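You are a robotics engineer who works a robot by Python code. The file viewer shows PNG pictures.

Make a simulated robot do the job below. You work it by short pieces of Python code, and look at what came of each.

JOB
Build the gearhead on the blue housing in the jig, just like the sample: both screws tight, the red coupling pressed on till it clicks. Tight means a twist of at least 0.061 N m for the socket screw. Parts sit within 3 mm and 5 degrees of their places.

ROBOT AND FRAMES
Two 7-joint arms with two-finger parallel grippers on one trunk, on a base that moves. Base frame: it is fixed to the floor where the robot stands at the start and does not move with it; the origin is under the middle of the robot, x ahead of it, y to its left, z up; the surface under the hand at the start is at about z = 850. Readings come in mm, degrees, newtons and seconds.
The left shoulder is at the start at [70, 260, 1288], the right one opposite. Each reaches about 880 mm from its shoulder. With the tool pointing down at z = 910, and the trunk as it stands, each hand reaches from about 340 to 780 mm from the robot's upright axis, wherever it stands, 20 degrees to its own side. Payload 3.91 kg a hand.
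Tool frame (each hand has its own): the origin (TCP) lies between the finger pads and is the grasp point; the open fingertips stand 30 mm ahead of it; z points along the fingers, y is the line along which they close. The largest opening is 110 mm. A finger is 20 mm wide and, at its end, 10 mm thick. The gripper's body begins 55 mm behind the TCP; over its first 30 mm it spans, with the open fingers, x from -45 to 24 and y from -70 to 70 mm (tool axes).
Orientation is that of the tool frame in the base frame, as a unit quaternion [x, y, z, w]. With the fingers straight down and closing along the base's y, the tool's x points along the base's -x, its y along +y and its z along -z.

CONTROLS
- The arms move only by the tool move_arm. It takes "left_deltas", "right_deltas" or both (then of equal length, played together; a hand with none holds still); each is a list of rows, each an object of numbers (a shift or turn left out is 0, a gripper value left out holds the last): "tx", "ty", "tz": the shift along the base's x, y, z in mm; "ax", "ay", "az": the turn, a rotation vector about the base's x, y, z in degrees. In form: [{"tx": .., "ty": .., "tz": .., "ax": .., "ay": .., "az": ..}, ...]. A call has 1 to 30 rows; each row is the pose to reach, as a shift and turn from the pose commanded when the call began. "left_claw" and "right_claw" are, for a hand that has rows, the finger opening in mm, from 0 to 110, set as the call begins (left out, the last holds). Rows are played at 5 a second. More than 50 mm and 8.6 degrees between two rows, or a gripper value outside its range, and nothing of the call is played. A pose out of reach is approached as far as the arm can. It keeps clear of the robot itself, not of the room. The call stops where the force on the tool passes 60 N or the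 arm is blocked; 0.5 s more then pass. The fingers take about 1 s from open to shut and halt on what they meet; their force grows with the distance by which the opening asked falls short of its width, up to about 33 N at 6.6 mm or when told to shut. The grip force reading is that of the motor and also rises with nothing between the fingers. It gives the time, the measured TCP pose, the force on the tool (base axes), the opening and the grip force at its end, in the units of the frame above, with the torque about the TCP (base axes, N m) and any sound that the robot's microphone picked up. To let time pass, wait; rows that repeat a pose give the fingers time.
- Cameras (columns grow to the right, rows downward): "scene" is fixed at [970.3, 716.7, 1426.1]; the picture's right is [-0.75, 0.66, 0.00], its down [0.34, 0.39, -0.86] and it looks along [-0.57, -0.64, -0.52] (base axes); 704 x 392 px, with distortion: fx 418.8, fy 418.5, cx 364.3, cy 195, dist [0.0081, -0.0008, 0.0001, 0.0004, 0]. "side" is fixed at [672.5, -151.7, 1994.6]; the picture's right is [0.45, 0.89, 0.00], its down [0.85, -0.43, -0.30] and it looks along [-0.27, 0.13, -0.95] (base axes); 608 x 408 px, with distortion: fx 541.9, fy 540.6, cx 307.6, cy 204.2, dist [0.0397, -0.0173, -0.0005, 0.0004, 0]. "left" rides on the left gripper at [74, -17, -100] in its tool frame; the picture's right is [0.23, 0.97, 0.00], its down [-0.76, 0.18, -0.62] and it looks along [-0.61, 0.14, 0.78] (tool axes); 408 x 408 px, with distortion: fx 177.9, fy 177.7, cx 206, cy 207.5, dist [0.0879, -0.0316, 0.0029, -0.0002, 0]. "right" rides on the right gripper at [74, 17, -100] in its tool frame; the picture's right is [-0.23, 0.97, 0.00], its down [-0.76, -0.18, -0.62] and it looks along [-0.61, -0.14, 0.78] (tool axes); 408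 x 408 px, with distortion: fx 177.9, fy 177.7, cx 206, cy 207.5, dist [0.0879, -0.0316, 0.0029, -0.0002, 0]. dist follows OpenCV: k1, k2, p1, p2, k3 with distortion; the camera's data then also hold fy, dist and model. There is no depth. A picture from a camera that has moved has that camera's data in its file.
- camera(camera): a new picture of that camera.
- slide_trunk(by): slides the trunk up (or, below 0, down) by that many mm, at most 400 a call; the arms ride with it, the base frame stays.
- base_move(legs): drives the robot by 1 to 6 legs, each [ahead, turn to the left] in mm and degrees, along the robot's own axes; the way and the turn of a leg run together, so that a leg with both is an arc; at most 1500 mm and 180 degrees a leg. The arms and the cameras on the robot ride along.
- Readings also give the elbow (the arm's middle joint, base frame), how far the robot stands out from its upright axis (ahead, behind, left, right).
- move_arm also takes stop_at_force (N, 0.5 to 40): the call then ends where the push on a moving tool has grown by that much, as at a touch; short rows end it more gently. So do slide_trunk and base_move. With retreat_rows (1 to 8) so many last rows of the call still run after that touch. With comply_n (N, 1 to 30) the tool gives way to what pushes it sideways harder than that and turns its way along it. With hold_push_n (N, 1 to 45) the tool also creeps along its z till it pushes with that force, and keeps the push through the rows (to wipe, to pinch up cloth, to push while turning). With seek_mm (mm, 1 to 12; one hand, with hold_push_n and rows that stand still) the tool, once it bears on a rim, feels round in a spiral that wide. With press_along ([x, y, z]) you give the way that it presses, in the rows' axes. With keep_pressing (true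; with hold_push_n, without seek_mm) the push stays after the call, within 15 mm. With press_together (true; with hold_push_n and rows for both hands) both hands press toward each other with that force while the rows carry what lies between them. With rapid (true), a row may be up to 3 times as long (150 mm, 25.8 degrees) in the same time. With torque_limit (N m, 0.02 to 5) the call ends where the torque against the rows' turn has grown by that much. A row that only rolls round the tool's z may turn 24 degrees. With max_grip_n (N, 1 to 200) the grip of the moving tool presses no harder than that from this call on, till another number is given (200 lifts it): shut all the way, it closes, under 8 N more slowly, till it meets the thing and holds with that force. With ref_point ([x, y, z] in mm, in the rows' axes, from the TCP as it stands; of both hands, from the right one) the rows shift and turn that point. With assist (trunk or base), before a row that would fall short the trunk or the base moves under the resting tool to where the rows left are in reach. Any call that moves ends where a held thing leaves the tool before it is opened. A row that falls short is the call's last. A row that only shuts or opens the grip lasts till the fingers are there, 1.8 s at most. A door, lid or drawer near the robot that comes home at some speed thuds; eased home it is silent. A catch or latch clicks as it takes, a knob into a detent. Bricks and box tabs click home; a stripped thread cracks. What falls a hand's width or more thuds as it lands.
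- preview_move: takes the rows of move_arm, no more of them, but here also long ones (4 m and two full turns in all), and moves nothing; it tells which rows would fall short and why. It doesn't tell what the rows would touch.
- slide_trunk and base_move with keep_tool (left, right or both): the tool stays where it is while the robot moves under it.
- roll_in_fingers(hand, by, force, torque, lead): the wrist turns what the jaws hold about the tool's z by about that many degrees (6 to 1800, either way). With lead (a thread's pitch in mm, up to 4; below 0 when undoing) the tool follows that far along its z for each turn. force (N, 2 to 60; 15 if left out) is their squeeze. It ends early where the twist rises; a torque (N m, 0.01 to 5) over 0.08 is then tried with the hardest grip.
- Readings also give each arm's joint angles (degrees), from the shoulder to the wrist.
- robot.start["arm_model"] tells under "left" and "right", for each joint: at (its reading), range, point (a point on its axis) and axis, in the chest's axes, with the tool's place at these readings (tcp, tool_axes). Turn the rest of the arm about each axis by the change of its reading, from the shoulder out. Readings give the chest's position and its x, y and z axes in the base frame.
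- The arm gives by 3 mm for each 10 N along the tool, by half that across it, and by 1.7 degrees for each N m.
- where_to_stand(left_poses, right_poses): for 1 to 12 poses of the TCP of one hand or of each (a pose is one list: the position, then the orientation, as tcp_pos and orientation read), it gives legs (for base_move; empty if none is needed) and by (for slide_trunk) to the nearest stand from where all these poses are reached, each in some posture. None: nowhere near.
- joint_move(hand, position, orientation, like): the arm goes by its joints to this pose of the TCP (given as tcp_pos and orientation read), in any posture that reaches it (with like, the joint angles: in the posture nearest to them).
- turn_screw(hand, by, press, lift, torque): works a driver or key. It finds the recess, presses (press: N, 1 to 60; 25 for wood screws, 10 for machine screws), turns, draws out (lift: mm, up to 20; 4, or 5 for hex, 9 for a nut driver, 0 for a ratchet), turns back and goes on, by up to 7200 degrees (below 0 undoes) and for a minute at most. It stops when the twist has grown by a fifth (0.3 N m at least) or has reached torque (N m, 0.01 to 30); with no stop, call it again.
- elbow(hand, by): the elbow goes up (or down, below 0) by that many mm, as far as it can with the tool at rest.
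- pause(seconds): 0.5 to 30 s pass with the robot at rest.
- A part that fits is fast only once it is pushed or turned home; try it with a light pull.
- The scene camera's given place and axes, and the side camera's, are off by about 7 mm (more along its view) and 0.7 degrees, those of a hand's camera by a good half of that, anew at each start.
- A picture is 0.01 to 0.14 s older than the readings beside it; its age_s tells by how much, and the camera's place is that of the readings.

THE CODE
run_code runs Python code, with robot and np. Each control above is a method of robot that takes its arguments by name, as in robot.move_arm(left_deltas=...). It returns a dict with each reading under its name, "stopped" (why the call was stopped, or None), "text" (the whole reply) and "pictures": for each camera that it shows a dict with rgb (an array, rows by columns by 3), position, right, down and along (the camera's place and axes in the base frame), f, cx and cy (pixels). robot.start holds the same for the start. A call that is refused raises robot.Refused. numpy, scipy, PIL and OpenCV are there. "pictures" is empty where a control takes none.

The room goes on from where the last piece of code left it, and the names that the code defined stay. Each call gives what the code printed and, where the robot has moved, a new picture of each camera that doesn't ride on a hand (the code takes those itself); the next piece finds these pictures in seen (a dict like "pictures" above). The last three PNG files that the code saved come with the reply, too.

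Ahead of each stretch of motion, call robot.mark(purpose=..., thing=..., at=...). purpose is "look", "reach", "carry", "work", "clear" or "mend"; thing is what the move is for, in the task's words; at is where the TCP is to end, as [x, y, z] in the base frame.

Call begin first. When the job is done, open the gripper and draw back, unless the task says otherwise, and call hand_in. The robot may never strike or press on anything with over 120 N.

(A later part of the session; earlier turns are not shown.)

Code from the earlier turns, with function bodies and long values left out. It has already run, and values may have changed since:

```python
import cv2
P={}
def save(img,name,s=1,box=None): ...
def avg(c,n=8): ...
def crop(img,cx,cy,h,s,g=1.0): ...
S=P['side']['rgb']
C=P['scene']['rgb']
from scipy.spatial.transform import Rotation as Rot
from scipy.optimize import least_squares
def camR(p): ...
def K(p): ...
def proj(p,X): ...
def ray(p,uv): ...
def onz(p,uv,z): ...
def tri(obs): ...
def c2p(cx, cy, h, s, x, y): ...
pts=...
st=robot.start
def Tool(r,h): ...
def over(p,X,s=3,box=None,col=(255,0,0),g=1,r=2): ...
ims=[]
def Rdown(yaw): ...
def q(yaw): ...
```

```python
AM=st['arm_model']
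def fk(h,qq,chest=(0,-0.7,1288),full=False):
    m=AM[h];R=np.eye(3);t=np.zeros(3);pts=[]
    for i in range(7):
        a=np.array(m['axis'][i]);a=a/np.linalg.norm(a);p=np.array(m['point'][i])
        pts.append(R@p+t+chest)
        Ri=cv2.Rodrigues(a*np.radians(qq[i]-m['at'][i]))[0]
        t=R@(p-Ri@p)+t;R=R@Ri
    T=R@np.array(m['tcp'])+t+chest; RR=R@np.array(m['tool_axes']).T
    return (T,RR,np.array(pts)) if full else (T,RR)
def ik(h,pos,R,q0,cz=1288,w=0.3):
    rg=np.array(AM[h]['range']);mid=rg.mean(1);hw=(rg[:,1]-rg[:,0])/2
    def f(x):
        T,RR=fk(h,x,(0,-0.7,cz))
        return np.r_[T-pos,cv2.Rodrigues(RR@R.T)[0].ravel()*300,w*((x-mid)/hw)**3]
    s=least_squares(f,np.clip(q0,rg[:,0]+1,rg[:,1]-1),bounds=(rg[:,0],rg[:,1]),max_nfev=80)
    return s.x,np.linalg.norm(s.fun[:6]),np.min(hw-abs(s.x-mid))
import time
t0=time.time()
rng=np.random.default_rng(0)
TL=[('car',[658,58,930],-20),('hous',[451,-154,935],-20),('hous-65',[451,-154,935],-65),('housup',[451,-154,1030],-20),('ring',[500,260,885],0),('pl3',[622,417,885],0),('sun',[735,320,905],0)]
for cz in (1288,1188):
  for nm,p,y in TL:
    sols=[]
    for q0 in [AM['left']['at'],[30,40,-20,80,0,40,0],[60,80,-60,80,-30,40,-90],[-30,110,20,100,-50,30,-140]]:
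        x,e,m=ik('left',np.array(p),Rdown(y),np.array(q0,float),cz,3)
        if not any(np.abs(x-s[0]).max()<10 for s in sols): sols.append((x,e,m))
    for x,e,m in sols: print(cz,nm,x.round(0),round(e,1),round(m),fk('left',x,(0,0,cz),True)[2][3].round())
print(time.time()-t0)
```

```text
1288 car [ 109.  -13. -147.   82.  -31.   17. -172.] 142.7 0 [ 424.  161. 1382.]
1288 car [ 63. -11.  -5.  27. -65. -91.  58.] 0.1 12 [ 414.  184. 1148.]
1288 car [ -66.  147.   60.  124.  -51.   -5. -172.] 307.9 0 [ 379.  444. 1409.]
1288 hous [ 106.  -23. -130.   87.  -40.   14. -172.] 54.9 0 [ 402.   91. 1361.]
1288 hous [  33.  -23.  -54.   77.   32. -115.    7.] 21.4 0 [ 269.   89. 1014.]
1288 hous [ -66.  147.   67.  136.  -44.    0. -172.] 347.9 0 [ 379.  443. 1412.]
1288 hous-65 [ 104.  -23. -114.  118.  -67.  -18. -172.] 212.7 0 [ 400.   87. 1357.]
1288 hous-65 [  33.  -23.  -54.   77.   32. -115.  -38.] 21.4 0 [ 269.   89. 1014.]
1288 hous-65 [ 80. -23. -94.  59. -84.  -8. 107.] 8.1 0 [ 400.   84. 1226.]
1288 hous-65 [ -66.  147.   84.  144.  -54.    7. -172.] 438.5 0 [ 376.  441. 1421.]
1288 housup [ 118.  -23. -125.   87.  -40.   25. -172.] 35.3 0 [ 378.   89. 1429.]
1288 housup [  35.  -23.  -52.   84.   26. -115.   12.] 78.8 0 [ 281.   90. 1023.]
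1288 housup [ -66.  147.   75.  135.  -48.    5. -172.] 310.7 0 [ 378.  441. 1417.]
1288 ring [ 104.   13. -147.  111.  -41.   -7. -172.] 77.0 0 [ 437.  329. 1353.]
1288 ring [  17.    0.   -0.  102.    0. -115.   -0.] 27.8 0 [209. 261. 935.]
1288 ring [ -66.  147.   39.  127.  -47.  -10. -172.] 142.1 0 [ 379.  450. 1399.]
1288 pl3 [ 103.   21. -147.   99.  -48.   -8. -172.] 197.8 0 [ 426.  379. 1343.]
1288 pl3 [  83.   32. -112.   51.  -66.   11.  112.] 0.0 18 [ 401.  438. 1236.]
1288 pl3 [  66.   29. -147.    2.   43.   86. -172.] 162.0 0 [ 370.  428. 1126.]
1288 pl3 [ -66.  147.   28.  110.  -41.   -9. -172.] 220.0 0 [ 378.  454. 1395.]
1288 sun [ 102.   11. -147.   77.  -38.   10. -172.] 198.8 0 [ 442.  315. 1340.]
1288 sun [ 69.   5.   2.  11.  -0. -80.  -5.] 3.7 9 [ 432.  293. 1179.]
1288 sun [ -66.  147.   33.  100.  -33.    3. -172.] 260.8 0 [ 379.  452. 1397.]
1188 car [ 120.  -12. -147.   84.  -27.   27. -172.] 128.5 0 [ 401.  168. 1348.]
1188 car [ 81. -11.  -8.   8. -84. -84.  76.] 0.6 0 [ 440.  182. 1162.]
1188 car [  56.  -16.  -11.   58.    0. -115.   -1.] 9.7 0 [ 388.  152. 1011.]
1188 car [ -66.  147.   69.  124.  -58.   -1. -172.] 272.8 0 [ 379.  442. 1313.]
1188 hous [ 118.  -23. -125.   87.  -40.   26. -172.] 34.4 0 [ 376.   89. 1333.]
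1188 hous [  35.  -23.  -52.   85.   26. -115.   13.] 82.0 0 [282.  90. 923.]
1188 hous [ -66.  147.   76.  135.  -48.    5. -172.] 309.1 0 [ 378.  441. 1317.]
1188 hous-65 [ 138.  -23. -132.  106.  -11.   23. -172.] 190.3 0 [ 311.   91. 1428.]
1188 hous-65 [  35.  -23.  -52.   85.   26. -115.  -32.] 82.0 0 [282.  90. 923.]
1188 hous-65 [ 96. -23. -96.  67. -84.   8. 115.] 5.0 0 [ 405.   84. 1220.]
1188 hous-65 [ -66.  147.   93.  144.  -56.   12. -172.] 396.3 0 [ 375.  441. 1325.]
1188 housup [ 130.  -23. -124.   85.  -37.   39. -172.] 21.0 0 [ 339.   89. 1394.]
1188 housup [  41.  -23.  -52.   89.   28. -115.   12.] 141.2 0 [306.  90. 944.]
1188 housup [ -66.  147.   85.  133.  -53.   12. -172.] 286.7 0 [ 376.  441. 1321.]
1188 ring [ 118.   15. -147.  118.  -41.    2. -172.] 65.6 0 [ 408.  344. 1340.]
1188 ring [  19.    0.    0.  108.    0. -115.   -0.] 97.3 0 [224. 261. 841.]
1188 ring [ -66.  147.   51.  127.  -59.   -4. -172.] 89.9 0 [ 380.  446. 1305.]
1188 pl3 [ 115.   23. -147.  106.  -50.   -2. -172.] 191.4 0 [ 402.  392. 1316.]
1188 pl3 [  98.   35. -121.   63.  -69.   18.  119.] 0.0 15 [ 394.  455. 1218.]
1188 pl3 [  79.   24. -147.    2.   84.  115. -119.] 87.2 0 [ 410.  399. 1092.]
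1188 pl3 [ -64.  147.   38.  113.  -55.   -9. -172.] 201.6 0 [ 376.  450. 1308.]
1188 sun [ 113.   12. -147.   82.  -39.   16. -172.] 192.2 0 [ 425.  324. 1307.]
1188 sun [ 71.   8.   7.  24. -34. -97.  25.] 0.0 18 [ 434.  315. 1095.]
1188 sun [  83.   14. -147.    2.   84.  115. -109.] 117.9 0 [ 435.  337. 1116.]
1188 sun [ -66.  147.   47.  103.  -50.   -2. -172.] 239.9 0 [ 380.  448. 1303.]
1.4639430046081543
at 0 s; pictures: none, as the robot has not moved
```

```python
def ik5(h,pos,q0,cz,w=3):
    rg=np.array(AM[h]['range'])[:6];mid=rg.mean(1);hw=(rg[:,1]-rg[:,0])/2
    def f(x):
        T,RR=fk(h,np.r_[x,0],(0,-0.7,cz))
        return np.r_[T-pos,(RR[:,2]-[0,0,-1])*300,w*np.exp(-(hw-abs(x-mid))/15)]
    s=least_squares(f,np.clip(q0[:6],rg[:,0]+1,rg[:,1]-1),bounds=(rg[:,0],rg[:,1]),max_nfev=120)
    T,RR=fk(h,np.r_[s.x,0],(0,-0.7,cz))
    return s.x,np.linalg.norm(s.fun[:6]),np.min(hw-abs(s.x-mid)),np.degrees(np.arctan2(-RR[1,0],-RR[0,0]))
TL={'car':[658,58,930],'carU':[658,58,1030],'hous':[451,-154,935],'housU':[451,-154,1030],'ring':[500,260,885],'pl2':[497,37,885],'pl3':[622,417,885],'sun':[735,320,905],'sunU':[735,320,1000],'pl1':[347,-154,885]}
TR={'hous':[451,-154,935],'housU':[451,-154,1060],'pl1':[347,-154,885],'cov':[498,-358,905],'scr':[458,-533,930],'key':[300,-480,890],'pl2':[497,37,885]}
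for hd in (-15,-20,-25):
  Rz=Rot.from_euler('z',-hd,degrees=True).as_matrix()
  for cz in (1288,1213,1138):
    print(hd,cz)
    for h,TT,q0 in (('left',TL,[110,10,-110,90,-50,20]),('right',TR,[110,10,-110,90,-50,20])):
        o=[]
        for k,p in TT.items():
            x,e,m,y=ik5(h,Rz@p,np.array(q0,float),cz)
            o.append(f"{k}:{m:.0f}/{(y+hd)%360:.0f}"+('!' if e>1 else ''))
        print('  ',h,' '.join(o))
```

```text
-15 1288
   left car:23/201 carU:20/197 hous:15/160 housU:15/155 ring:23/200 pl2:25/173 pl3:24/238 sun:21/242 sunU:16/239 pl1:10/147
   right hous:23/170 housU:24/176 pl1:23/183 cov:24/137 scr:22/114 key:22/130 pl2:0/145!
-15 1213
   left car:21/197 carU:19/197 hous:15/155 housU:16/153 ring:18/194 pl2:24/167 pl3:17/236 sun:17/239 sunU:11/240 pl1:10/140
   right hous:24/174 housU:25/176 pl1:23/190 cov:23/141 scr:18/117 key:18/136 pl2:0/156!
-15 1138
   left car:19/196 carU:15/200 hous:16/153 housU:16/154 ring:15/190 pl2:24/164 pl3:11/235 sun:12/240 sunU:5/246 pl1:11/136
   right hous:24/176 housU:25/174 pl1:18/194 cov:21/143 scr:15/117 key:14/139 pl2:0/161!
-20 1288
   left car:23/198 carU:20/194 hous:20/155 housU:21/150 ring:22/199 pl2:24/170 pl3:24/238 sun:22/239 sunU:15/237 pl1:14/141
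   right hous:17/165 housU:19/171 pl1:21/179 cov:24/133 scr:22/112 key:23/129 pl2:0/143!
-20 1213
   left car:21/194 carU:18/194 hous:21/151 housU:22/149 ring:16/193 pl2:23/164 pl3:15/236 sun:17/237 sunU:10/238 pl1:14/134
   right hous:18/170 housU:19/172 pl1:21/185 cov:23/138 scr:19/115 key:20/135 pl2:0/154!
-20 1138
   left car:19/193 carU:15/196 hous:21/149 housU:22/150 ring:11/189 pl2:23/161 pl3:7/235 sun:12/237 sunU:5/242 pl1:15/131
   right hous:19/172 housU:19/170 pl1:22/189 cov:22/140 scr:16/115 key:17/138 pl2:0/161!
-25 1288
   left car:23/195 carU:19/191 hous:25/151 housU:26/146 ring:22/200 pl2:24/168 pl3:23/239 sun:22/237 sunU:14/236 pl1:18/136
   right hous:12/159 housU:13/166 pl1:16/174 cov:23/129 scr:22/109 key:24/128 pl2:0/141!
-25 1213
   left car:20/192 carU:17/191 hous:26/146 housU:27/145 ring:13/193 pl2:22/161 pl3:12/238 sun:16/236 sunU:9/237 pl1:18/130
   right hous:12/164 housU:14/167 pl1:16/181 cov:23/134 scr:19/112 key:21/133 pl2:0/152!
-25 1138
   left car:17/191 carU:14/194 hous:27/145 housU:28/146 ring:7/189 pl2:18/158 pl3:1/237 sun:10/236 sunU:3/241 pl1:19/126
   right hous:13/167 housU:14/165 pl1:18/184 cov:22/136 scr:17/112 key:19/136 pl2:0/160!
at 0 s; pictures: none, as the robot has not moved
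```

```python
import pickle
OBS=[]; LAST={'r':st}
def snap(h,tag='',n=3):
    p=avg(h,n); p['cam']=h; p['tag']=tag; r=LAST['r']
    if h in('left','right'):
        p['tcp'],p['R']=Tool(r,h); p['w']=r[h+'_grip_width']
    p['i']=len(OBS); OBS.append(p); return p
for c in ['scene','side','left','right']: snap(c,'start')
def yawof(R): return np.degrees(np.arctan2(-R[1,0],-R[0,0]))%360
def rep(r,h,full=False):
    LAST['r']=r; t,R=Tool(r,h)
    print(h,'t=%.1f'%r['time'],t,'yaw %.1f'%yawof(R),'tilt',np.degrees(R[:2,2]),'F',r[h+'_ft_force'],'T',r[h+'_wrist_torque'],'w',r[h+'_grip_width'],'gf',r[h+'_gripper_force'],'stop',r['stopped'])
    std=('time','left_','right_','trunk travel','robot x','stands out','chest')
    ex=[l for l in r['text'].split('\n') if full or not l.startswith(std) or 'mean' in l]
    if ex: print('   ',' | '.join(ex))
    return r
def mkrows(t0,R0,wps,v=40,w=8.0,blend=25,nmin=2,ease=True):
    # wps: list of (pos, R or None); smooth path with rounded corners; returns rows
    ps=[np.array(t0,float)];Rs=[R0]
    for p,R in wps: ps.append(np.array(p,float));Rs.append(Rs[-1] if R is None else R)
    from scipy.spatial.transform import Slerp
    ps=np.array(ps);RR=Rot.from_matrix(np.array(Rs))
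    seg=np.array([max(np.linalg.norm(ps[i+1]-ps[i])/v,np.degrees((RR[i+1]*RR[i].inv()).magnitude())/w,1e-3) for i in range(len(ps)-1)])
    s=np.r_[0,np.cumsum(seg)];L=s[-1]
    n=max(nmin,int(np.ceil(L+(1.2 if ease else 0))))
    sp=np.ones(n)
    if ease and n>2: sp[0]=sp[-1]=0.45
    u=np.cumsum(sp)/sp.sum()*L; u[-1]=L
    sl=Slerp(s,RR); rows=[]
    for x in u:
        b=min(blend/v,x,L-x); xs=np.clip(x+np.linspace(-b,b,7),0,L)
        p=np.array([np.interp(xs,s,ps[:,k]).mean() for k in range(3)])
        a=(sl([min(x,L)])[0]*RR[0].inv()).as_rotvec(degrees=True);d=p-ps[0]
        rows.append(dict(zip(['tx','ty','tz','ax','ay','az'],map(float,np.r_[d,a].round(3)))))
    return rows
def cur(h): return Tool(LAST['r'],h)
def go(h,wps,claw=None,v=40,w=8.0,blend=25,nmin=2,prev=False,hold=0,**kw):
    t,R=cur(h); rows=mkrows(t,R,wps,v,w,blend,nmin); rows+= [rows[-1]]*hold
    if prev: print(len(rows),robot.preview_move(**{h+'_deltas':rows})['text']); return
    a={h+'_deltas':rows}
    if claw is not None: a[h+'_claw']=claw
    return rep(robot.move_arm(**a,**kw),h)
robot.mark(purpose='reach',thing='planet carrier',at=[658,58,1020])
r=rep(robot.base_move(legs=[[0,-18]]),'left',True)
for c in ['left','right']: snap(c,'turned')
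t,R=cur('left')
go('left',[((t+[658,58,1030])/2,Rdown(70)),([658,58,1030],Rdown(160))],prev=True)
save(np.hstack([OBS[-2]['rgb'],OBS[-1]['rgb']]),'a.png',2)
```

```text
left t=1.9 [ 303.   -89.2 1178.2] yaw 342.3 tilt [0. 0.] F [0.5, -0.2, 0.9] T [0.0, -0.01, 0.0] w 110.0 gf 0.0 stop None
    time: 1.9 | left_tcp_pos: [303.0, -89.2, 1178.2] | left_orientation: [0.154, 0.988, 0.0, 0.0] | left_ft_force: [0.5, -0.2, 0.9] | left_wrist_torque: [0.0, -0.01, 0.0] | left_grip_width: 110.0 | left_gripper_force: 0.0 | left_joint angles: [129.4, 1.0, -95.9, 127.7, -60.1, 27.4, -137.8] | left_elbow: [419.3, 117.2, 1524.0] | right_tcp_pos: [298.8, -558.3, 1137.5] | right_orientation: [0.153, 0.988, 0.0, 0.0] | right_ft_force: [-0.1, -0.5, 0.9] | right_wrist_torque: [0.0, -0.02, 0.01] | right_grip_width: 109.7 | right_gripper_force: 0.1 | right_joint angles: [-34.0, 133.1, 23.7, 112.9, -59.0, 24.6, 141.4] | right_elbow: [73.3, -576.6, 1492.6] | trunk travel left (down, up): [-798.0, 142.0] | robot x, y, heading: [-1.5, -1.5, -17.5] | stands out: [507.0, 284.0, 323.0, 613.0] | chest position: [-0.7, -1.3, 1288.8] | chest axes: [[0.9531, -0.3026, 0.0002], [0.3026, 0.9531, 0.0009], [-0.0004, -0.0008, 1.0]]
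24 every row is in reach
at 2 s; pictures: scene, side, a.png
```

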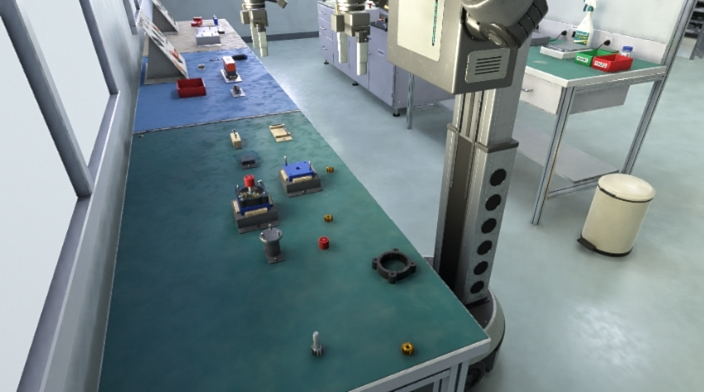

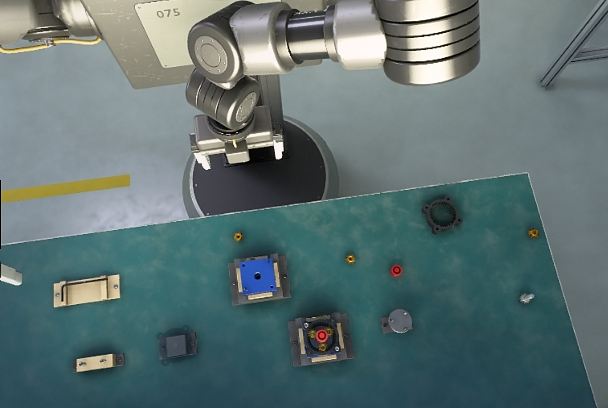

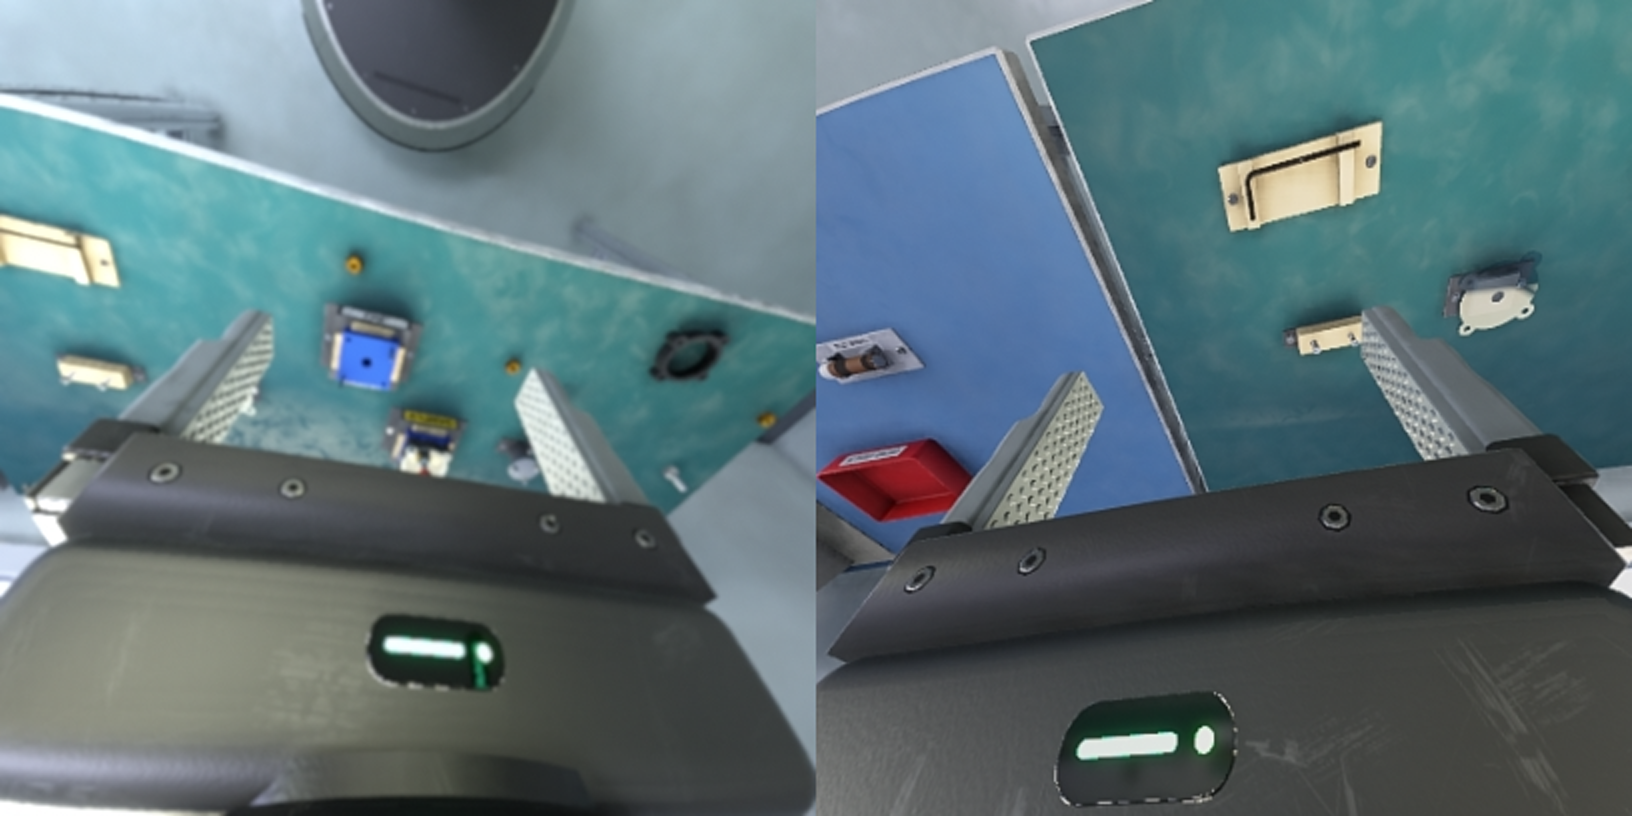

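```python
np.set_printoptions(precision=4)
for p in OBS:
    if 'tcp' in p:
        print(p['cam'],p['position'],p['tcp'],p['R'].T@(p['position']-p['tcp']),camR(p)[:,2]); print((camR(p)@p['R']).ravel())
for i in range(3):
    r=robot.camera(camera='left');print(r.keys(),r['pictures']['left']['position'],r['pictures']['left']['along'])
np.set_printoptions(precision=2)
print(LAST['r']['left_orientation'],LAST['r']['left_tcp_pos'])
```

```text
left [ 242.4   -9.6 1279.8] [ 317.3    8.1 1179.6] [  74.9355  -17.7505 -100.1645] [-0.0003  0.6233 -0.782 ]
[ 0.2256  0.9742 -0.0016 -0.7618  0.1754 -0.6237 -0.6073  0.1419  0.7817]
right [ 378.3 -425.  1237.2] [ 453.7 -442.3 1136.6] [  75.4      17.0988 -100.6344] [ 0.0012  0.6227 -0.7824]
[-0.2285  0.9735 -0.0032 -0.7616 -0.1808 -0.6224 -0.6065 -0.1398  0.7827]
left [ 227.5  -83.5 1278.9] [ 303.   -89.2 1178.2] [  73.6532  -17.5486 -100.7   ] [ 0.0008  0.6236 -0.7818]
[ 0.2316  0.9728 -0.0008 -0.7606  0.1806 -0.6236 -0.6065  0.145   0.7818]
right [ 231.8 -519.8 1237.6] [ 298.8 -558.3 1137.5] [  75.5066   16.4317 -100.1   ] [ 0.0014  0.6236 -0.7817]
[-0.228   0.9736 -0.0014 -0.7609 -0.1791 -0.6236 -0.6075 -0.1411  0.7817]
dict_keys(['stopped', 'text', 'taken', 'pictures']) [ 227.5  -83.5 1278.9] [ 0.6219 -0.0465 -0.7818]
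dict_keys(['stopped', 'text', 'taken', 'pictures']) [ 227.5  -83.5 1278.9] [ 0.6219 -0.0465 -0.7818]
dict_keys(['stopped', 'text', 'taken', 'pictures']) [ 227.5  -83.5 1278.9] [ 0.6219 -0.0465 -0.7818]
[0.154, 0.988, 0.0, 0.0] [303.0, -89.2, 1178.2]
at 2 s; pictures: none, as the robot has not moved
```

```python
CMD={'left':(np.array([302.4,-89.0,1178.9]),Rdown(-17.66)),'right':(np.array([298.4,-558.4,1137.2]),Rdown(-17.64))}
LOG=[]
def go(h,wps,claw=None,v=40,w=8.0,blend=25,nmin=2,prev=False,hold=0,**kw):
    t,R=CMD[h]; rows=mkrows(t,R,wps,v,w,blend,nmin); rows+= [rows[-1]]*hold
    if prev: print(len(rows),robot.preview_move(**{h+'_deltas':rows})['text']); return
    a={h+'_deltas':rows}
    if claw is not None: a[h+'_claw']=claw
    r=rep(robot.move_arm(**a,**kw),h)
    Rn=R
    for p_,R_ in wps:
        if R_ is not None: Rn=R_
    CMD[h]=(np.array(wps[-1][0],float),Rn)
    e=cur(h)[0]-CMD[h][0]; print('    meas-cmd',e)
    LOG.append((h,CMD[h],{k:v for k,v in r.items() if k!='pictures'}))
    if r['stopped'] or np.abs(e).max()>4: print('    !!! CMD may need resync')
    return r
_snap=snap
def snap(h,tag='',n=3):
    p=_snap(h,tag,n)
    if h in CMD: p['cmd']=CMD[h]
    return p
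robot.mark(purpose='reach',thing='planet carrier',at=[658,58,990])
go('left',[([440,-110,1060],Rdown(60))],claw=80); a=snap('left','over jig')
go('left',[([570,-65,1040],Rdown(130))]); b=snap('left','over sample')
go('left',[([625,15,1030],Rdown(160)),([658,58,985],Rdown(180))],claw=70); c=snap('left','over carrier')
save(a['rgb'],'a.png',4,(0,0,408,260));save(b['rgb'],'b.png',4,(0,0,408,260));save(c['rgb'],'c.png',4,(0,0,408,260))
```

```text
left t=4.5 [ 440.9 -108.8 1059.6] yaw 60.0 tilt [-0.26 -0.02] F [0.1, -0.1, 0.1] T [-0.01, 0.01, -0.01] w 80.2 gf 0.1 stop None
    left joints allow a turn about the tool's z of: [90.0, -260.0]
    meas-cmd [ 0.9  1.2 -0.4]
left t=7.0 [ 571.6  -64.6 1041. ] yaw 130.1 tilt [-0.05 -0.1 ] F [-0.1, -0.2, 0.8] T [0.0, -0.01, 0.0] w 80.2 gf 0.0 stop None
    left joints allow a turn about the tool's z of: [140.0, -220.0]
    meas-cmd [1.6 0.4 1. ]
left t=9.2 [659.   59.3 985.4] yaw 180.0 tilt [-0.23  0.23] F [0.8, 1.1, -0.7] T [-0.01, -0.03, -0.01] w 70.0 gf 0.1 stop None
    left joints allow a turn about the tool's z of: [160.0, -200.0]
    meas-cmd [1.  1.3 0.4]
at 9 s; pictures: scene, side, a.png, b.png, c.png
```

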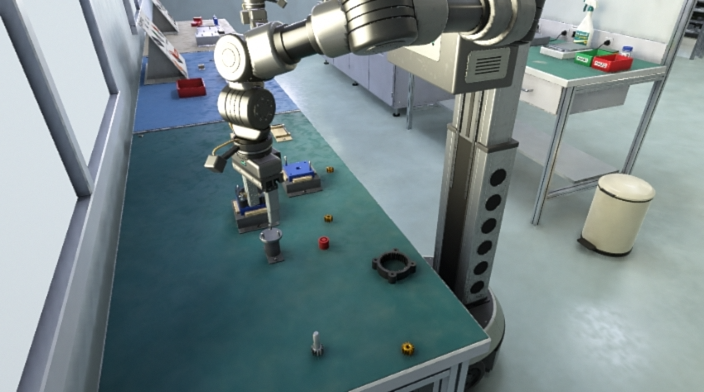

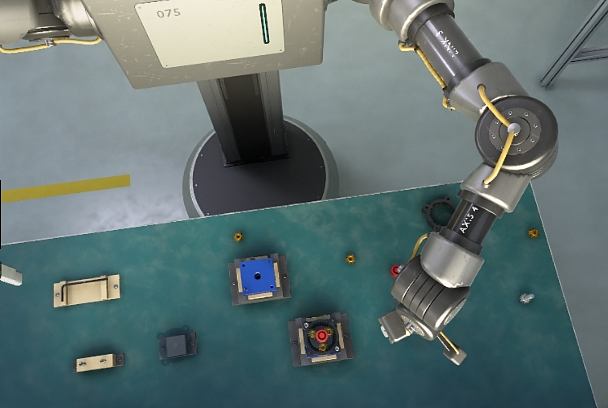

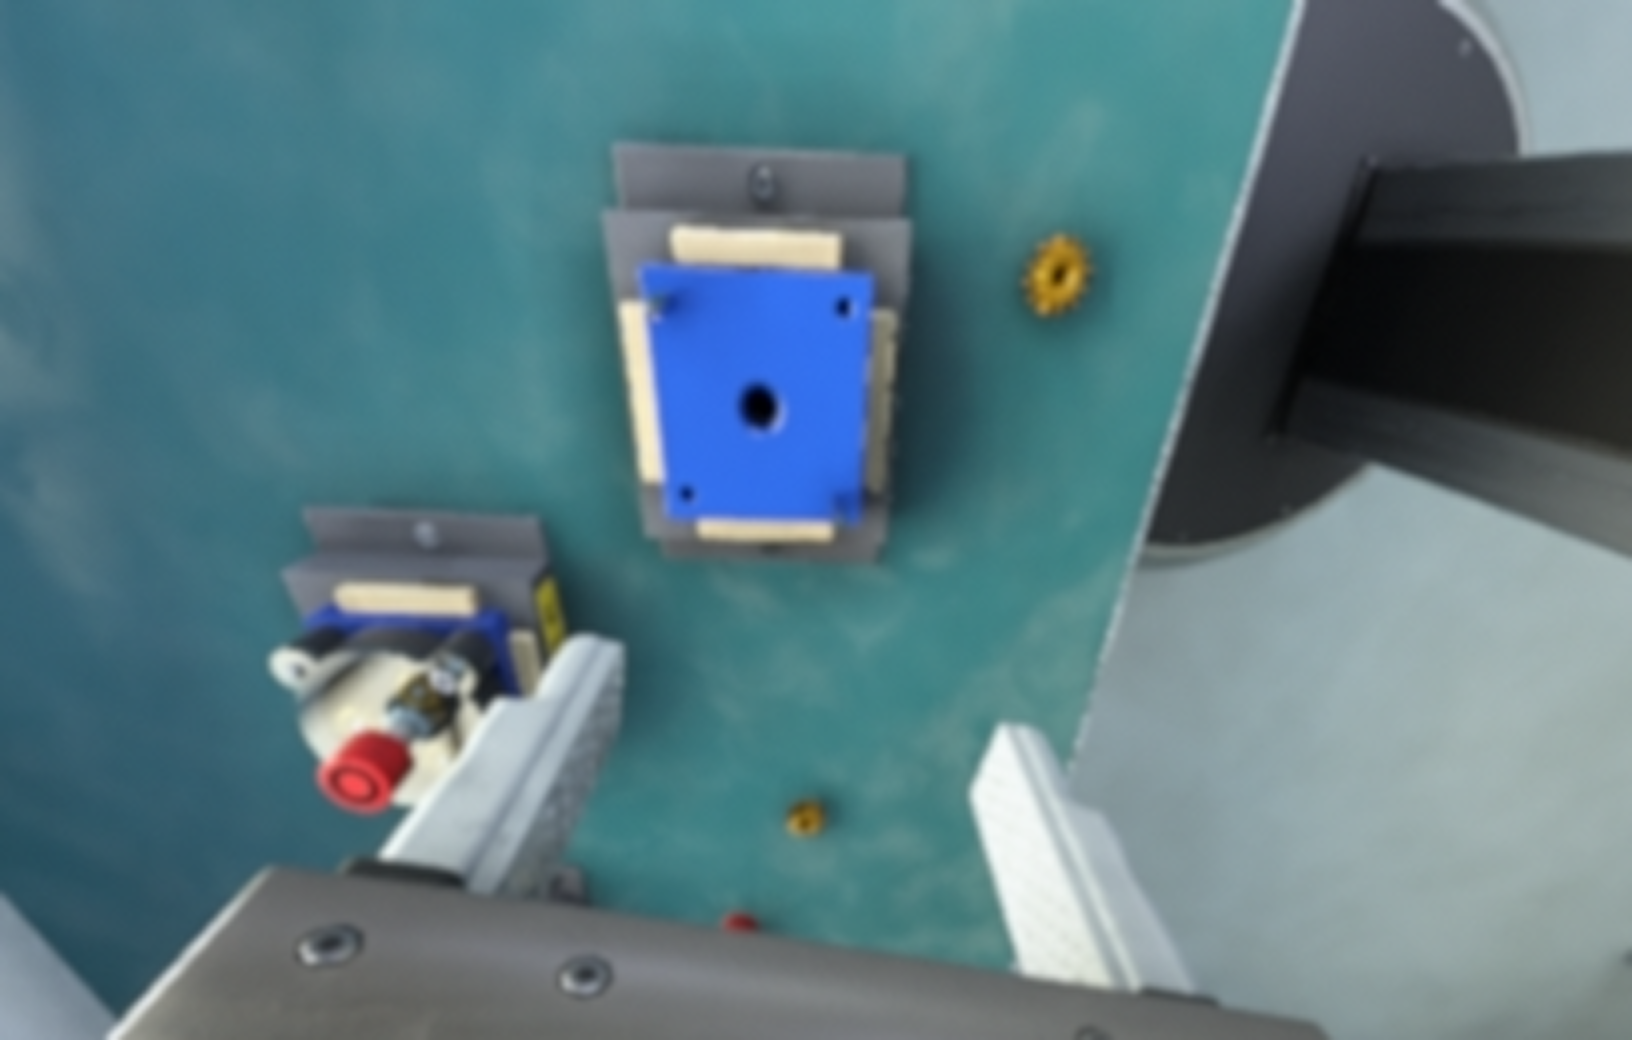

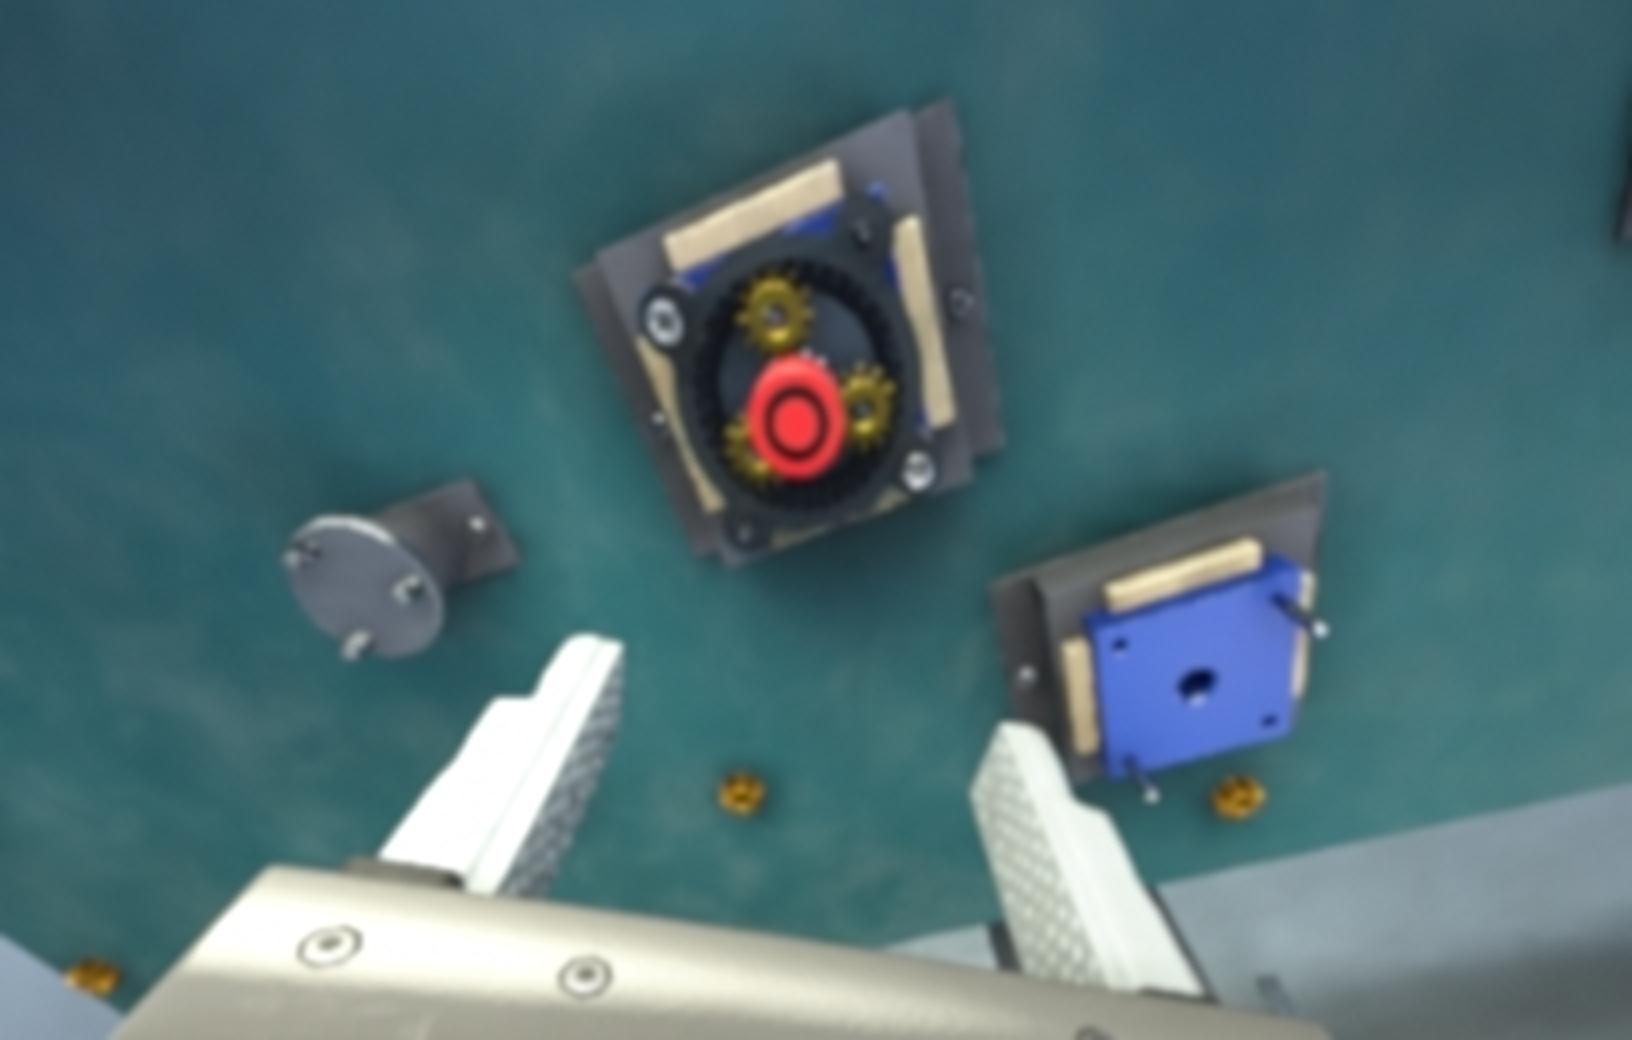

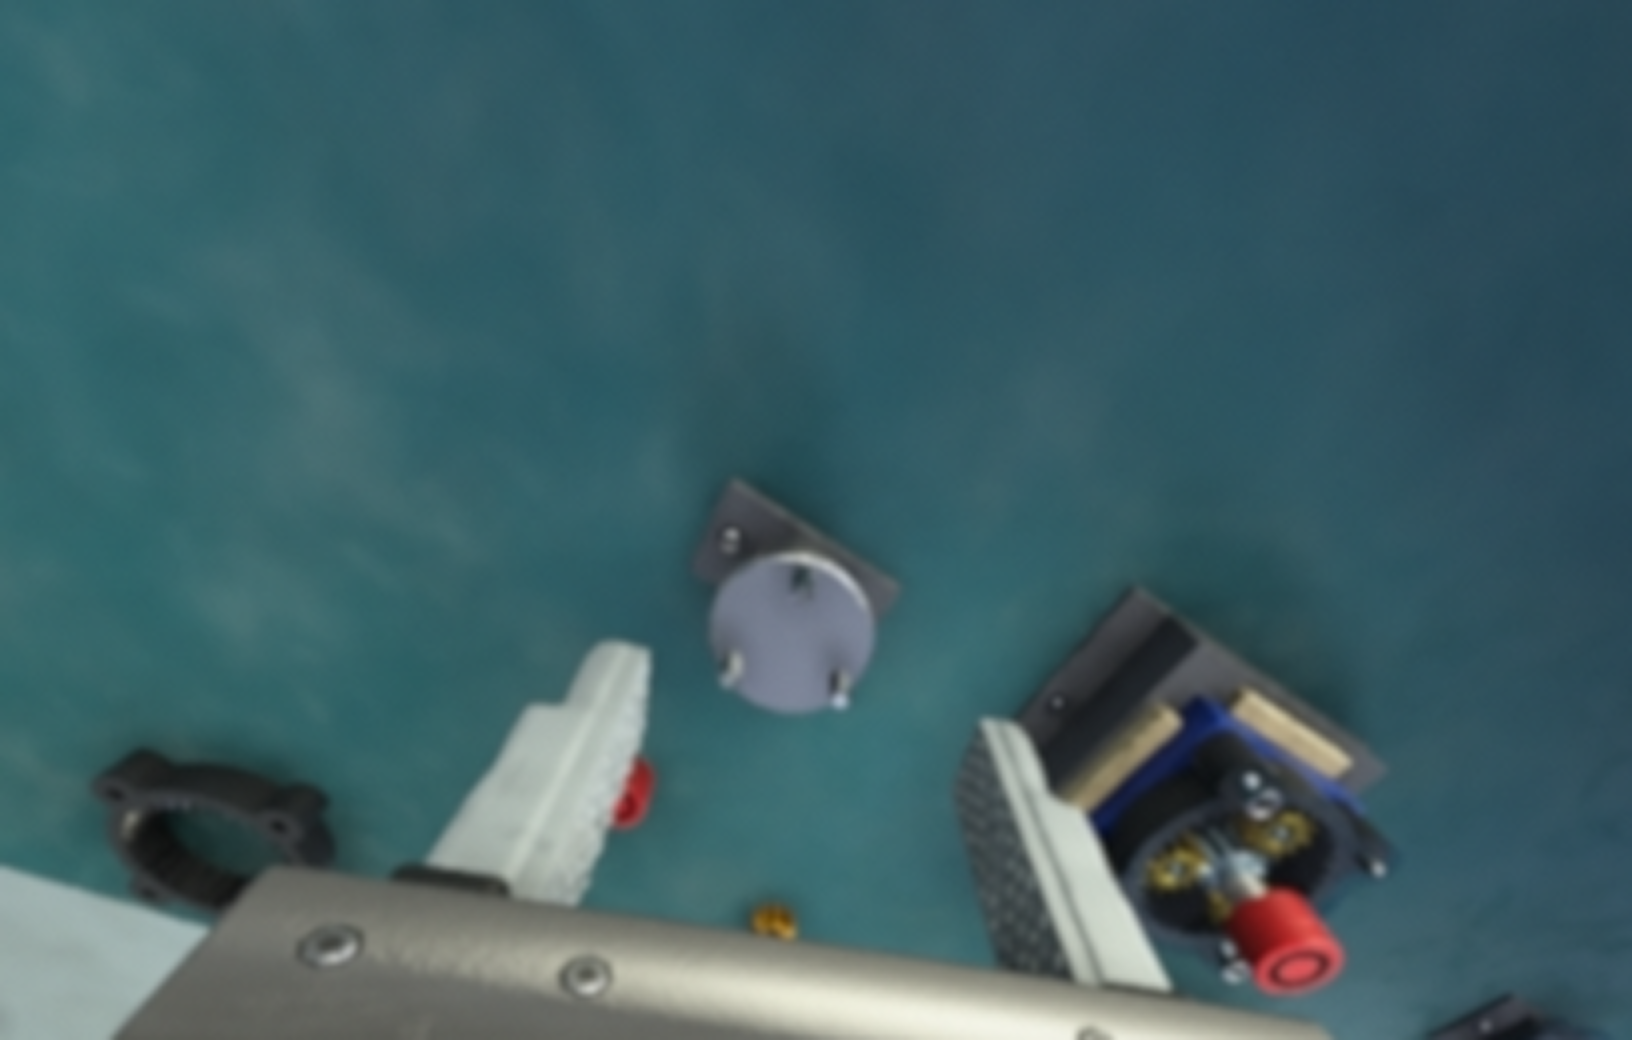

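```python
ANN={}  # (obs,name)->(u,v,sigma)
def ann(i,s,off=(0,0),sig=0.4,**kw):
    for k,v in kw.items(): ANN[(i,k)]=(off[0]+(v[0]+.5)/s-.5,off[1]+(v[1]+.5)/s-.5,v[2] if len(v)>2 else sig)
for k,(a_,b_) in pts.items():
    if b_:
        sg=0.3 if k in('bore','hA','hB','scoup','r1','r2','r3','r4') else 0.6
        ANN[(1,k)]=(*a_,sg);ANN[(0,k)]=(*b_,sg)
ann(6,4,bore=(762,407),hA=(843,307),hB=(686,493),pl1=(1061,273),scoup=(353,783),jC=(613,143,.6),pl2=(805,820,.8),sC=(303,508,.6),sA=(541,516,.6))
ann(7,4,bore=(1197,685),hA=(1269,720),hB=(1120,644),dowC=(1321,629),dowD=(1151,795),scoup=(797,425),sscB=(664,321),sscA=(918,471),cp3=(293,556,.7),cp1=(402,594,.7),cp2=(350,652,.7),jC=(1327,470,.6),sC=(951,96,.6),sA=(1005,445,.6),sB=(572,275,.6),pl2=(741,797,.8),pl1=(1242,801,.8))
ann(8,4,scoup=(1298,968),sscB=(1265,803,.7),cp1=(841,701,.7),cp2=(727,682,.7),r4=(115,793),r3=(279,823),sB=(1137,586,.6),sC=(1389,768,.6))
ann(2,5,(30,130),hA=(411,65),pl2=(859,272,.8))
ann(2,2,pl1=(248,206,.6))
ann(4,2,bore=(366,362,.5),pl1=(353,265,.6))
ann(3,2,(-408,0),hA=(1612,65,.5),bore=(1621,118,.6),cov=(1322,250,.6))
ann(5,2,(-408,0),cov=(1497,297,.5))
# finger pad corners: f(+x/-x)(+y/-y)
ann(2,5,(30,130),f_pp=(1184,268),f_mp=(1135,354),f_pm=(530,131,.6))
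ann(6,4,f_pp=(1002,724),f_mp=(971,793),f_pm=(626,646))
ann(8,4,f_pp=(980,719),f_mp=(954,790,.6),f_pm=(652,652))
ann(3,5,(30,-20),f_pp=(1216,877,.3),f_mp=(1212,992,.3),f_pm=(517,1028,.3),f_mm=(570,1119,.3))
def nomHE(h):
    s=1 if h=='left' else -1
    al=np.array([-0.6068,0.1418*s,0.7821]);al/=np.linalg.norm(al);ri=np.array([0.2276*s,0.9738,0]);ri-=al*(ri@al);ri/=np.linalg.norm(ri)
    return np.array([74.45,-17.4*s,-100.2]),np.array([ri,np.cross(al,ri),al])
def rv(v): return cv2.Rodrigues(np.radians(np.array(v,float)))[0]
def toolprior(p):
    c,M=nomHE(p['cam']); Rc=camR(p).T@M
    Rm=Rot.from_matrix(np.array([Rc,p['R']])).mean().as_matrix()
    return (p['position']-Rm@c+p['tcp'])/2,Rm
CAL={k:np.zeros(6) for k in('left','right','scene','side')};DP={};PT={}
def camat(h,t,R,cal=None):
    cal=CAL[h] if cal is None else cal; c,M=nomHE(h); M=rv(cal[3:])@M@R.T
    q_={k:P[h][k] for k in('f','fy','cx','cy','dist')}; q_.update(position=t+R@(c+cal[:3]),right=M[0],down=M[1],along=M[2],tcp=t,R=R); return q_
def cc(p,cal=None,dp=None):
    if isinstance(p,int): p=OBS[p]
    h=p['cam'];cal=CAL[h] if cal is None else cal;q_=dict(p)
    if h in CMD:
        if 'prior' not in p: p['prior']=toolprior(p)
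        dp=DP.get(p['i'],np.zeros(6)) if dp is None else dp
        q_.update(camat(h,p['prior'][0]+dp[:3],rv(dp[3:])@p['prior'][1],cal))
    else:
        M=rv(cal[3:])@camR(p);q_.update(position=p['position']+cal[:3],right=M[0],down=M[1],along=M[2])
    return q_
FD=np.zeros(3)
def fpt(name,w,fd): return np.array([(10+fd[0])*(1 if name[2]=='p' else -1),(w/2+fd[1])*(1 if name[3]=='p' else -1),30+fd[2]])
def BA(verb=True):
    global FD,COV
    names=sorted({k for i,k in ANN if not k.startswith('f_')}); names=[n for n in names if sum(k==n for i,k in ANN)>1]
    ids=sorted({i for i,k in ANN}); hid=[i for i in ids if OBS[i]['cam'] in CMD]; cams=list(CAL)
    for n in names:
        if n not in PT: PT[n]=tri([(cc(i),ANN[(i,k)][:2]) for i,k in ANN if k==n])[0]
    x0=np.r_[np.ravel([CAL[c] for c in cams]),FD,np.ravel([DP.get(i,np.zeros(6)) for i in hid]),np.ravel([PT[n] for n in names])]
    keys={i:[k for j,k in ANN if j==i and (k in names or k.startswith('f_'))] for i in ids}
    def un(x): return dict(zip(cams,x[:24].reshape(4,6))),x[24:27],dict(zip(hid,x[27:27+6*len(hid)].reshape(-1,6))),dict(zip(names,x[27+6*len(hid):].reshape(-1,3)))
    def f(x,pr=False):
        cal,fd,dp,pt=un(x);o=[]
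        for i in ids:
            if not keys[i]: continue
            c=cc(i,cal[OBS[i]['cam']],dp.get(i))
            X=[c['tcp']+c['R']@fpt(k,c['w'],fd) if k.startswith('f_') else pt[k] for k in keys[i]]
            A=np.array([ANN[(i,k)] for k in keys[i]]);e=proj(c,X)-A[:,:2];o.append((e/A[:,2:]).ravel())
            if pr:
                for k,ee,a in zip(keys[i],e,A):
                    if np.abs(ee).max()>2*a[2]: print('res',i,k,ee)
        for c in cams: o.append(cal[c]/([3]*3+[.35]*3 if c in CMD else [7]*3+[.6]*3))
        o.append(fd/[.5,.7,.3])
        for i in hid: o.append(dp[i]/([.4]*3+[.08]*3))
        return np.concatenate(o)
    s=least_squares(f,x0,loss='soft_l1',f_scale=2,max_nfev=25)
    cal,FD,dp,pt=un(s.x);CAL.update(cal);DP.update(dp);PT.update(pt);sd=un(np.sqrt(np.diag(np.linalg.inv(s.jac.T@s.jac))))
    f(s.x,True);print('cost',s.cost*2,'dof',len(s.fun)-len(x0),'FD',FD)
    for c in cams: print(c,CAL[c],sd[0][c])
    for n in names:
        if verb is True or (verb and n in verb): print(n,PT[n],sd[3][n])
BA()
for i in (6,7,8): print(cc(i)['tcp']-OBS[i]['cmd'][0],Rot.from_matrix(cc(i)['R']@OBS[i]['cmd'][1].T).as_rotvec(degrees=True),DP[i])
```

```text
res 6 scoup [0.83 0.08]
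res 6 sC [-2.43  1.08]
res 7 sC [1.93 0.17]
res 8 sC [-1.63 -0.8 ]
cost 99.44860004028583 dof 124 FD [-0.34  0.48  0.  ]
left [ 3.34  1.19 -6.96  0.02 -0.36 -0.34] [0.87 0.35 1.04 0.19 0.09 0.13]
right [-2.61  1.77  3.85  0.14 -0.36 -0.17] [0.8  0.67 0.8  0.23 0.22 0.11]
scene [ -7.14  -0.94 -10.56   0.18   0.31   0.08] [3.22 3.79 4.16 0.22 0.19 0.2 ]
side [-2.57  2.97  1.75 -0.45  0.02  0.07] [4.99 4.34 3.31 0.26 0.22 0.16]
bore [ 444.43 -151.49  897.85] [0.56 0.57 1.25]
coup [557.65 116.35 870.21] [1.21 1.23 2.13]
cov [ 492.13 -356.08  871.48] [1.12 0.96 1.99]
covbolt [ 503.23 -327.74  858.01] [1.43 1.66 2.71]
cp1 [643.96  47.77 912.91] [0.73 0.7  1.43]
cp2 [643.16  79.6  912.96] [0.77 0.74 1.5 ]
cp3 [670.93  64.5  911.62] [0.81 1.02 1.6 ]
dowC [ 461.54 -184.22  925.94] [1.21 0.84 1.82]
dowD [ 430.02 -118.2   925.65] [1.35 0.7  1.85]
hA [ 412.23 -167.96  898.22] [0.58 0.6  1.24]
hB [ 477.73 -134.98  897.94] [0.57 0.55 1.23]
jC [ 469.02 -223.88  853.56] [0.85 0.92 2.05]
jigbolt [ 463.36 -100.56  855.87] [1.29 1.28 2.35]
pl1 [ 340.33 -152.73  860.5 ] [0.8  0.72 1.79]
pl2 [491.38  41.61 860.02] [0.89 0.91 1.81]
pl3 [616.87 422.55 860.16] [1.59 1.82 2.53]
r1 [470.45 293.89 867.88] [1.25 1.22 1.97]
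r2 [466.75 241.46 868.48] [1.14 1.07 1.87]
r3 [519.03 237.76 868.36] [1.02 0.96 1.71]
r4 [522.71 289.44 868.63] [1.08 1.14 1.74]
sA [ 548.61 -135.31  852.04] [0.85 0.78 2.24]
sB [674.58 -46.53 852.32] [0.77 0.79 1.82]
sC [ 634.75 -163.45  861.14] [0.93 1.08 2.  ]
sbolt [629.2  -40.77 855.5 ] [1.12 1.26 2.1 ]
scoup [611.76 -90.77 955.6 ] [0.55 0.5  1.05]
sscA [ 579.23 -107.54  926.94] [0.73 0.59 1.92]
sscB [645.14 -74.39 926.11] [0.61 0.57 1.24]
sun [726.9 327.2 893.5] [1.35 1.63 2.27]
[0.95 2.11 0.02] [-0.01  0.22  0.12] [-0.19  0.17  0.07 -0.01 -0.01  0.06]
[1.22 0.74 1.42] [-0.11 -0.05  0.06] [ 0.16 -0.41  0.03 -0.02 -0.01 -0.03]
[-0.08  1.12 -0.16] [0.22 0.19 0.06] [-0.02 -0.05 -0.1   0.03  0.02 -0.01]
at 9 s; pictures: none, as the robot has not moved
```

```python
del ANN[(8,'sC')]
BA(['bore','hA','hB','dowC','dowD','cp1','cp2','cp3','sC','sB','jC','pl1','pl2'])
from scipy.ndimage import map_coordinates, gaussian_filter
def circ(c,r,a0=0,a1=360,n=40,R=np.eye(3)):
    a=np.radians(np.linspace(a0,a1,n,endpoint=(a1-a0<360))); return np.array(c,float)+np.c_[r*np.cos(a),r*np.sin(a),0*a]@R.T
def line(a,b,n=10): return np.linspace(np.array(a,float),np.array(b,float),n)
def azim(c,x): d=c['position']-np.array(x); return np.degrees(np.arctan2(d[1],d[0]))
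def samp(img,uv):
    if img.ndim==2: img=img[...,None]
    return np.stack([map_coordinates(img[...,k].astype(float),[uv[...,1],uv[...,0]],order=3,mode='nearest') for k in range(img.shape[2])],-1)
def efit(model,x0,prior=None,rs=(3,2,1.5),feat=None,verb=True):
    # model(x)-> list of (cam, curve Nx3)
    x=np.array(x0,float);x0=x.copy()
    for r in rs:
        T=[]
        for c,X in model(x):
            uv=proj(c,X);t=np.gradient(uv,axis=0);t/=np.linalg.norm(t,axis=1)[:,None];n=np.c_[-t[:,1],t[:,0]]
            s=np.arange(-r,r+.01,.1);I=samp(c['rgb'] if feat is None else feat(c['rgb'].astype(float)),uv[:,None]+s[None,:,None]*n[:,None])
            g=np.linalg.norm(np.gradient(I,axis=1),axis=2)*10;j=g.argmax(1);gm=g.max(1)
            wt=np.clip(gm/np.median(gm),0,1)*((j>0)&(j<len(s)-1))
            T.append((uv+s[j][:,None]*n,n,wt))
        def f(x):
            o=[((proj(c,X)-a)*n).sum(1)*wt/.3 for (c,X),(a,n,wt) in zip(model(x),T)]
            if prior is not None:o.append((x-x0)/np.array(prior))
            return np.concatenate(o)
        s_=least_squares(f,x,loss='cauchy',f_scale=1.2);x=s_.x
    if verb: print('fit',x,'sd',np.sqrt(np.diag(np.linalg.pinv(s_.jac.T@s_.jac))),'med res px %.2f'%(np.median(abs(s_.fun))*.3))
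    return x
def zoom(c,X0,X=None,h=30,S=720,g=1,r=1):
    u,v=proj(c,X0)[0].round().astype(int);H,W=c['rgb'].shape[:2];u=int(np.clip(u,h,W-h));v=int(np.clip(v,h,H-h))
    return over(c,X,S//(2*h),(u-h,v-h,u+h,v+h),g=g,r=r)
def ortho(c,X0,hw=40,s=8,g=1):
    # top view on plane z=X0[2]; picture right=+x, up=+y
    a=(np.arange(int(2*hw*s))+.5)/s-hw;xx,yy=np.meshgrid(a,-a)
    uv=proj(c,np.c_[xx.ravel()+X0[0],yy.ravel()+X0[1],np.full(xx.size,X0[2])]).reshape(*xx.shape,2).astype(np.float32)
    im=cv2.remap(c['rgb'],uv[...,0],uv[...,1],cv2.INTER_LANCZOS4)
    return (255*(im/255.)**g).astype(np.uint8)
vs=[cc(i) for i in (7,8,0)]
def m(x):
    o=[]
    for c in vs:
        a=azim(c,[652,64,900]);o.append((c,circ([x[0],x[1],x[2]],x[3],a+90,a+270,30)))
        o.append((c,circ([x[0],x[1],x[4]],x[3],a-85,a+85,30)))
    return o
x=efit(m,[652.6,64,902,23.5,898])
save(np.hstack([zoom(c,x[:3],np.vstack([X for c_,X in m(x) if c_ is c]),h=30,S=600) for c in vs]),'a.png')
```

```text
cost 68.88463230060434 dof 122 FD [-0.33  0.51  0.  ]
left [ 3.36  0.94 -7.03  0.02 -0.43 -0.41] [0.87 0.35 1.04 0.19 0.09 0.13]
right [-2.65  1.8   3.75  0.11 -0.34 -0.15] [0.79 0.67 0.8  0.23 0.22 0.11]
scene [-6.92 -0.91 -9.66  0.23  0.29 -0.01] [3.2  3.79 4.11 0.22 0.19 0.2 ]
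side [-1.75  4.    1.56 -0.47  0.08  0.02] [4.94 4.37 3.31 0.26 0.22 0.16]
bore [ 444.23 -151.42  897.71] [0.56 0.56 1.25]
cp1 [644.02  47.65 913.09] [0.73 0.69 1.43]
cp2 [643.23  79.47 913.1 ] [0.77 0.73 1.49]
cp3 [670.96  64.35 911.79] [0.81 1.01 1.59]
dowC [ 461.4  -184.18  925.83] [1.21 0.84 1.82]
dowD [ 429.88 -118.09  925.55] [1.36 0.7  1.85]
hA [ 411.99 -167.88  898.05] [0.58 0.6  1.24]
hB [ 477.55 -134.93  897.77] [0.56 0.55 1.23]
jC [ 468.71 -223.9   853.2 ] [0.86 0.92 2.07]
pl1 [ 340.01 -152.59  860.42] [0.8  0.71 1.79]
pl2 [491.32  41.68 859.88] [0.88 0.91 1.81]
sB [674.59 -46.66 852.97] [0.78 0.79 1.83]
sC [ 636.28 -163.3   851.4 ] [0.91 0.83 2.26]
fit [652.96  64.21 900.74  23.36 900.57] sd [0.07 0.09 0.22 0.09 0.28] med res px 0.18
at 9 s; pictures: a.png
```

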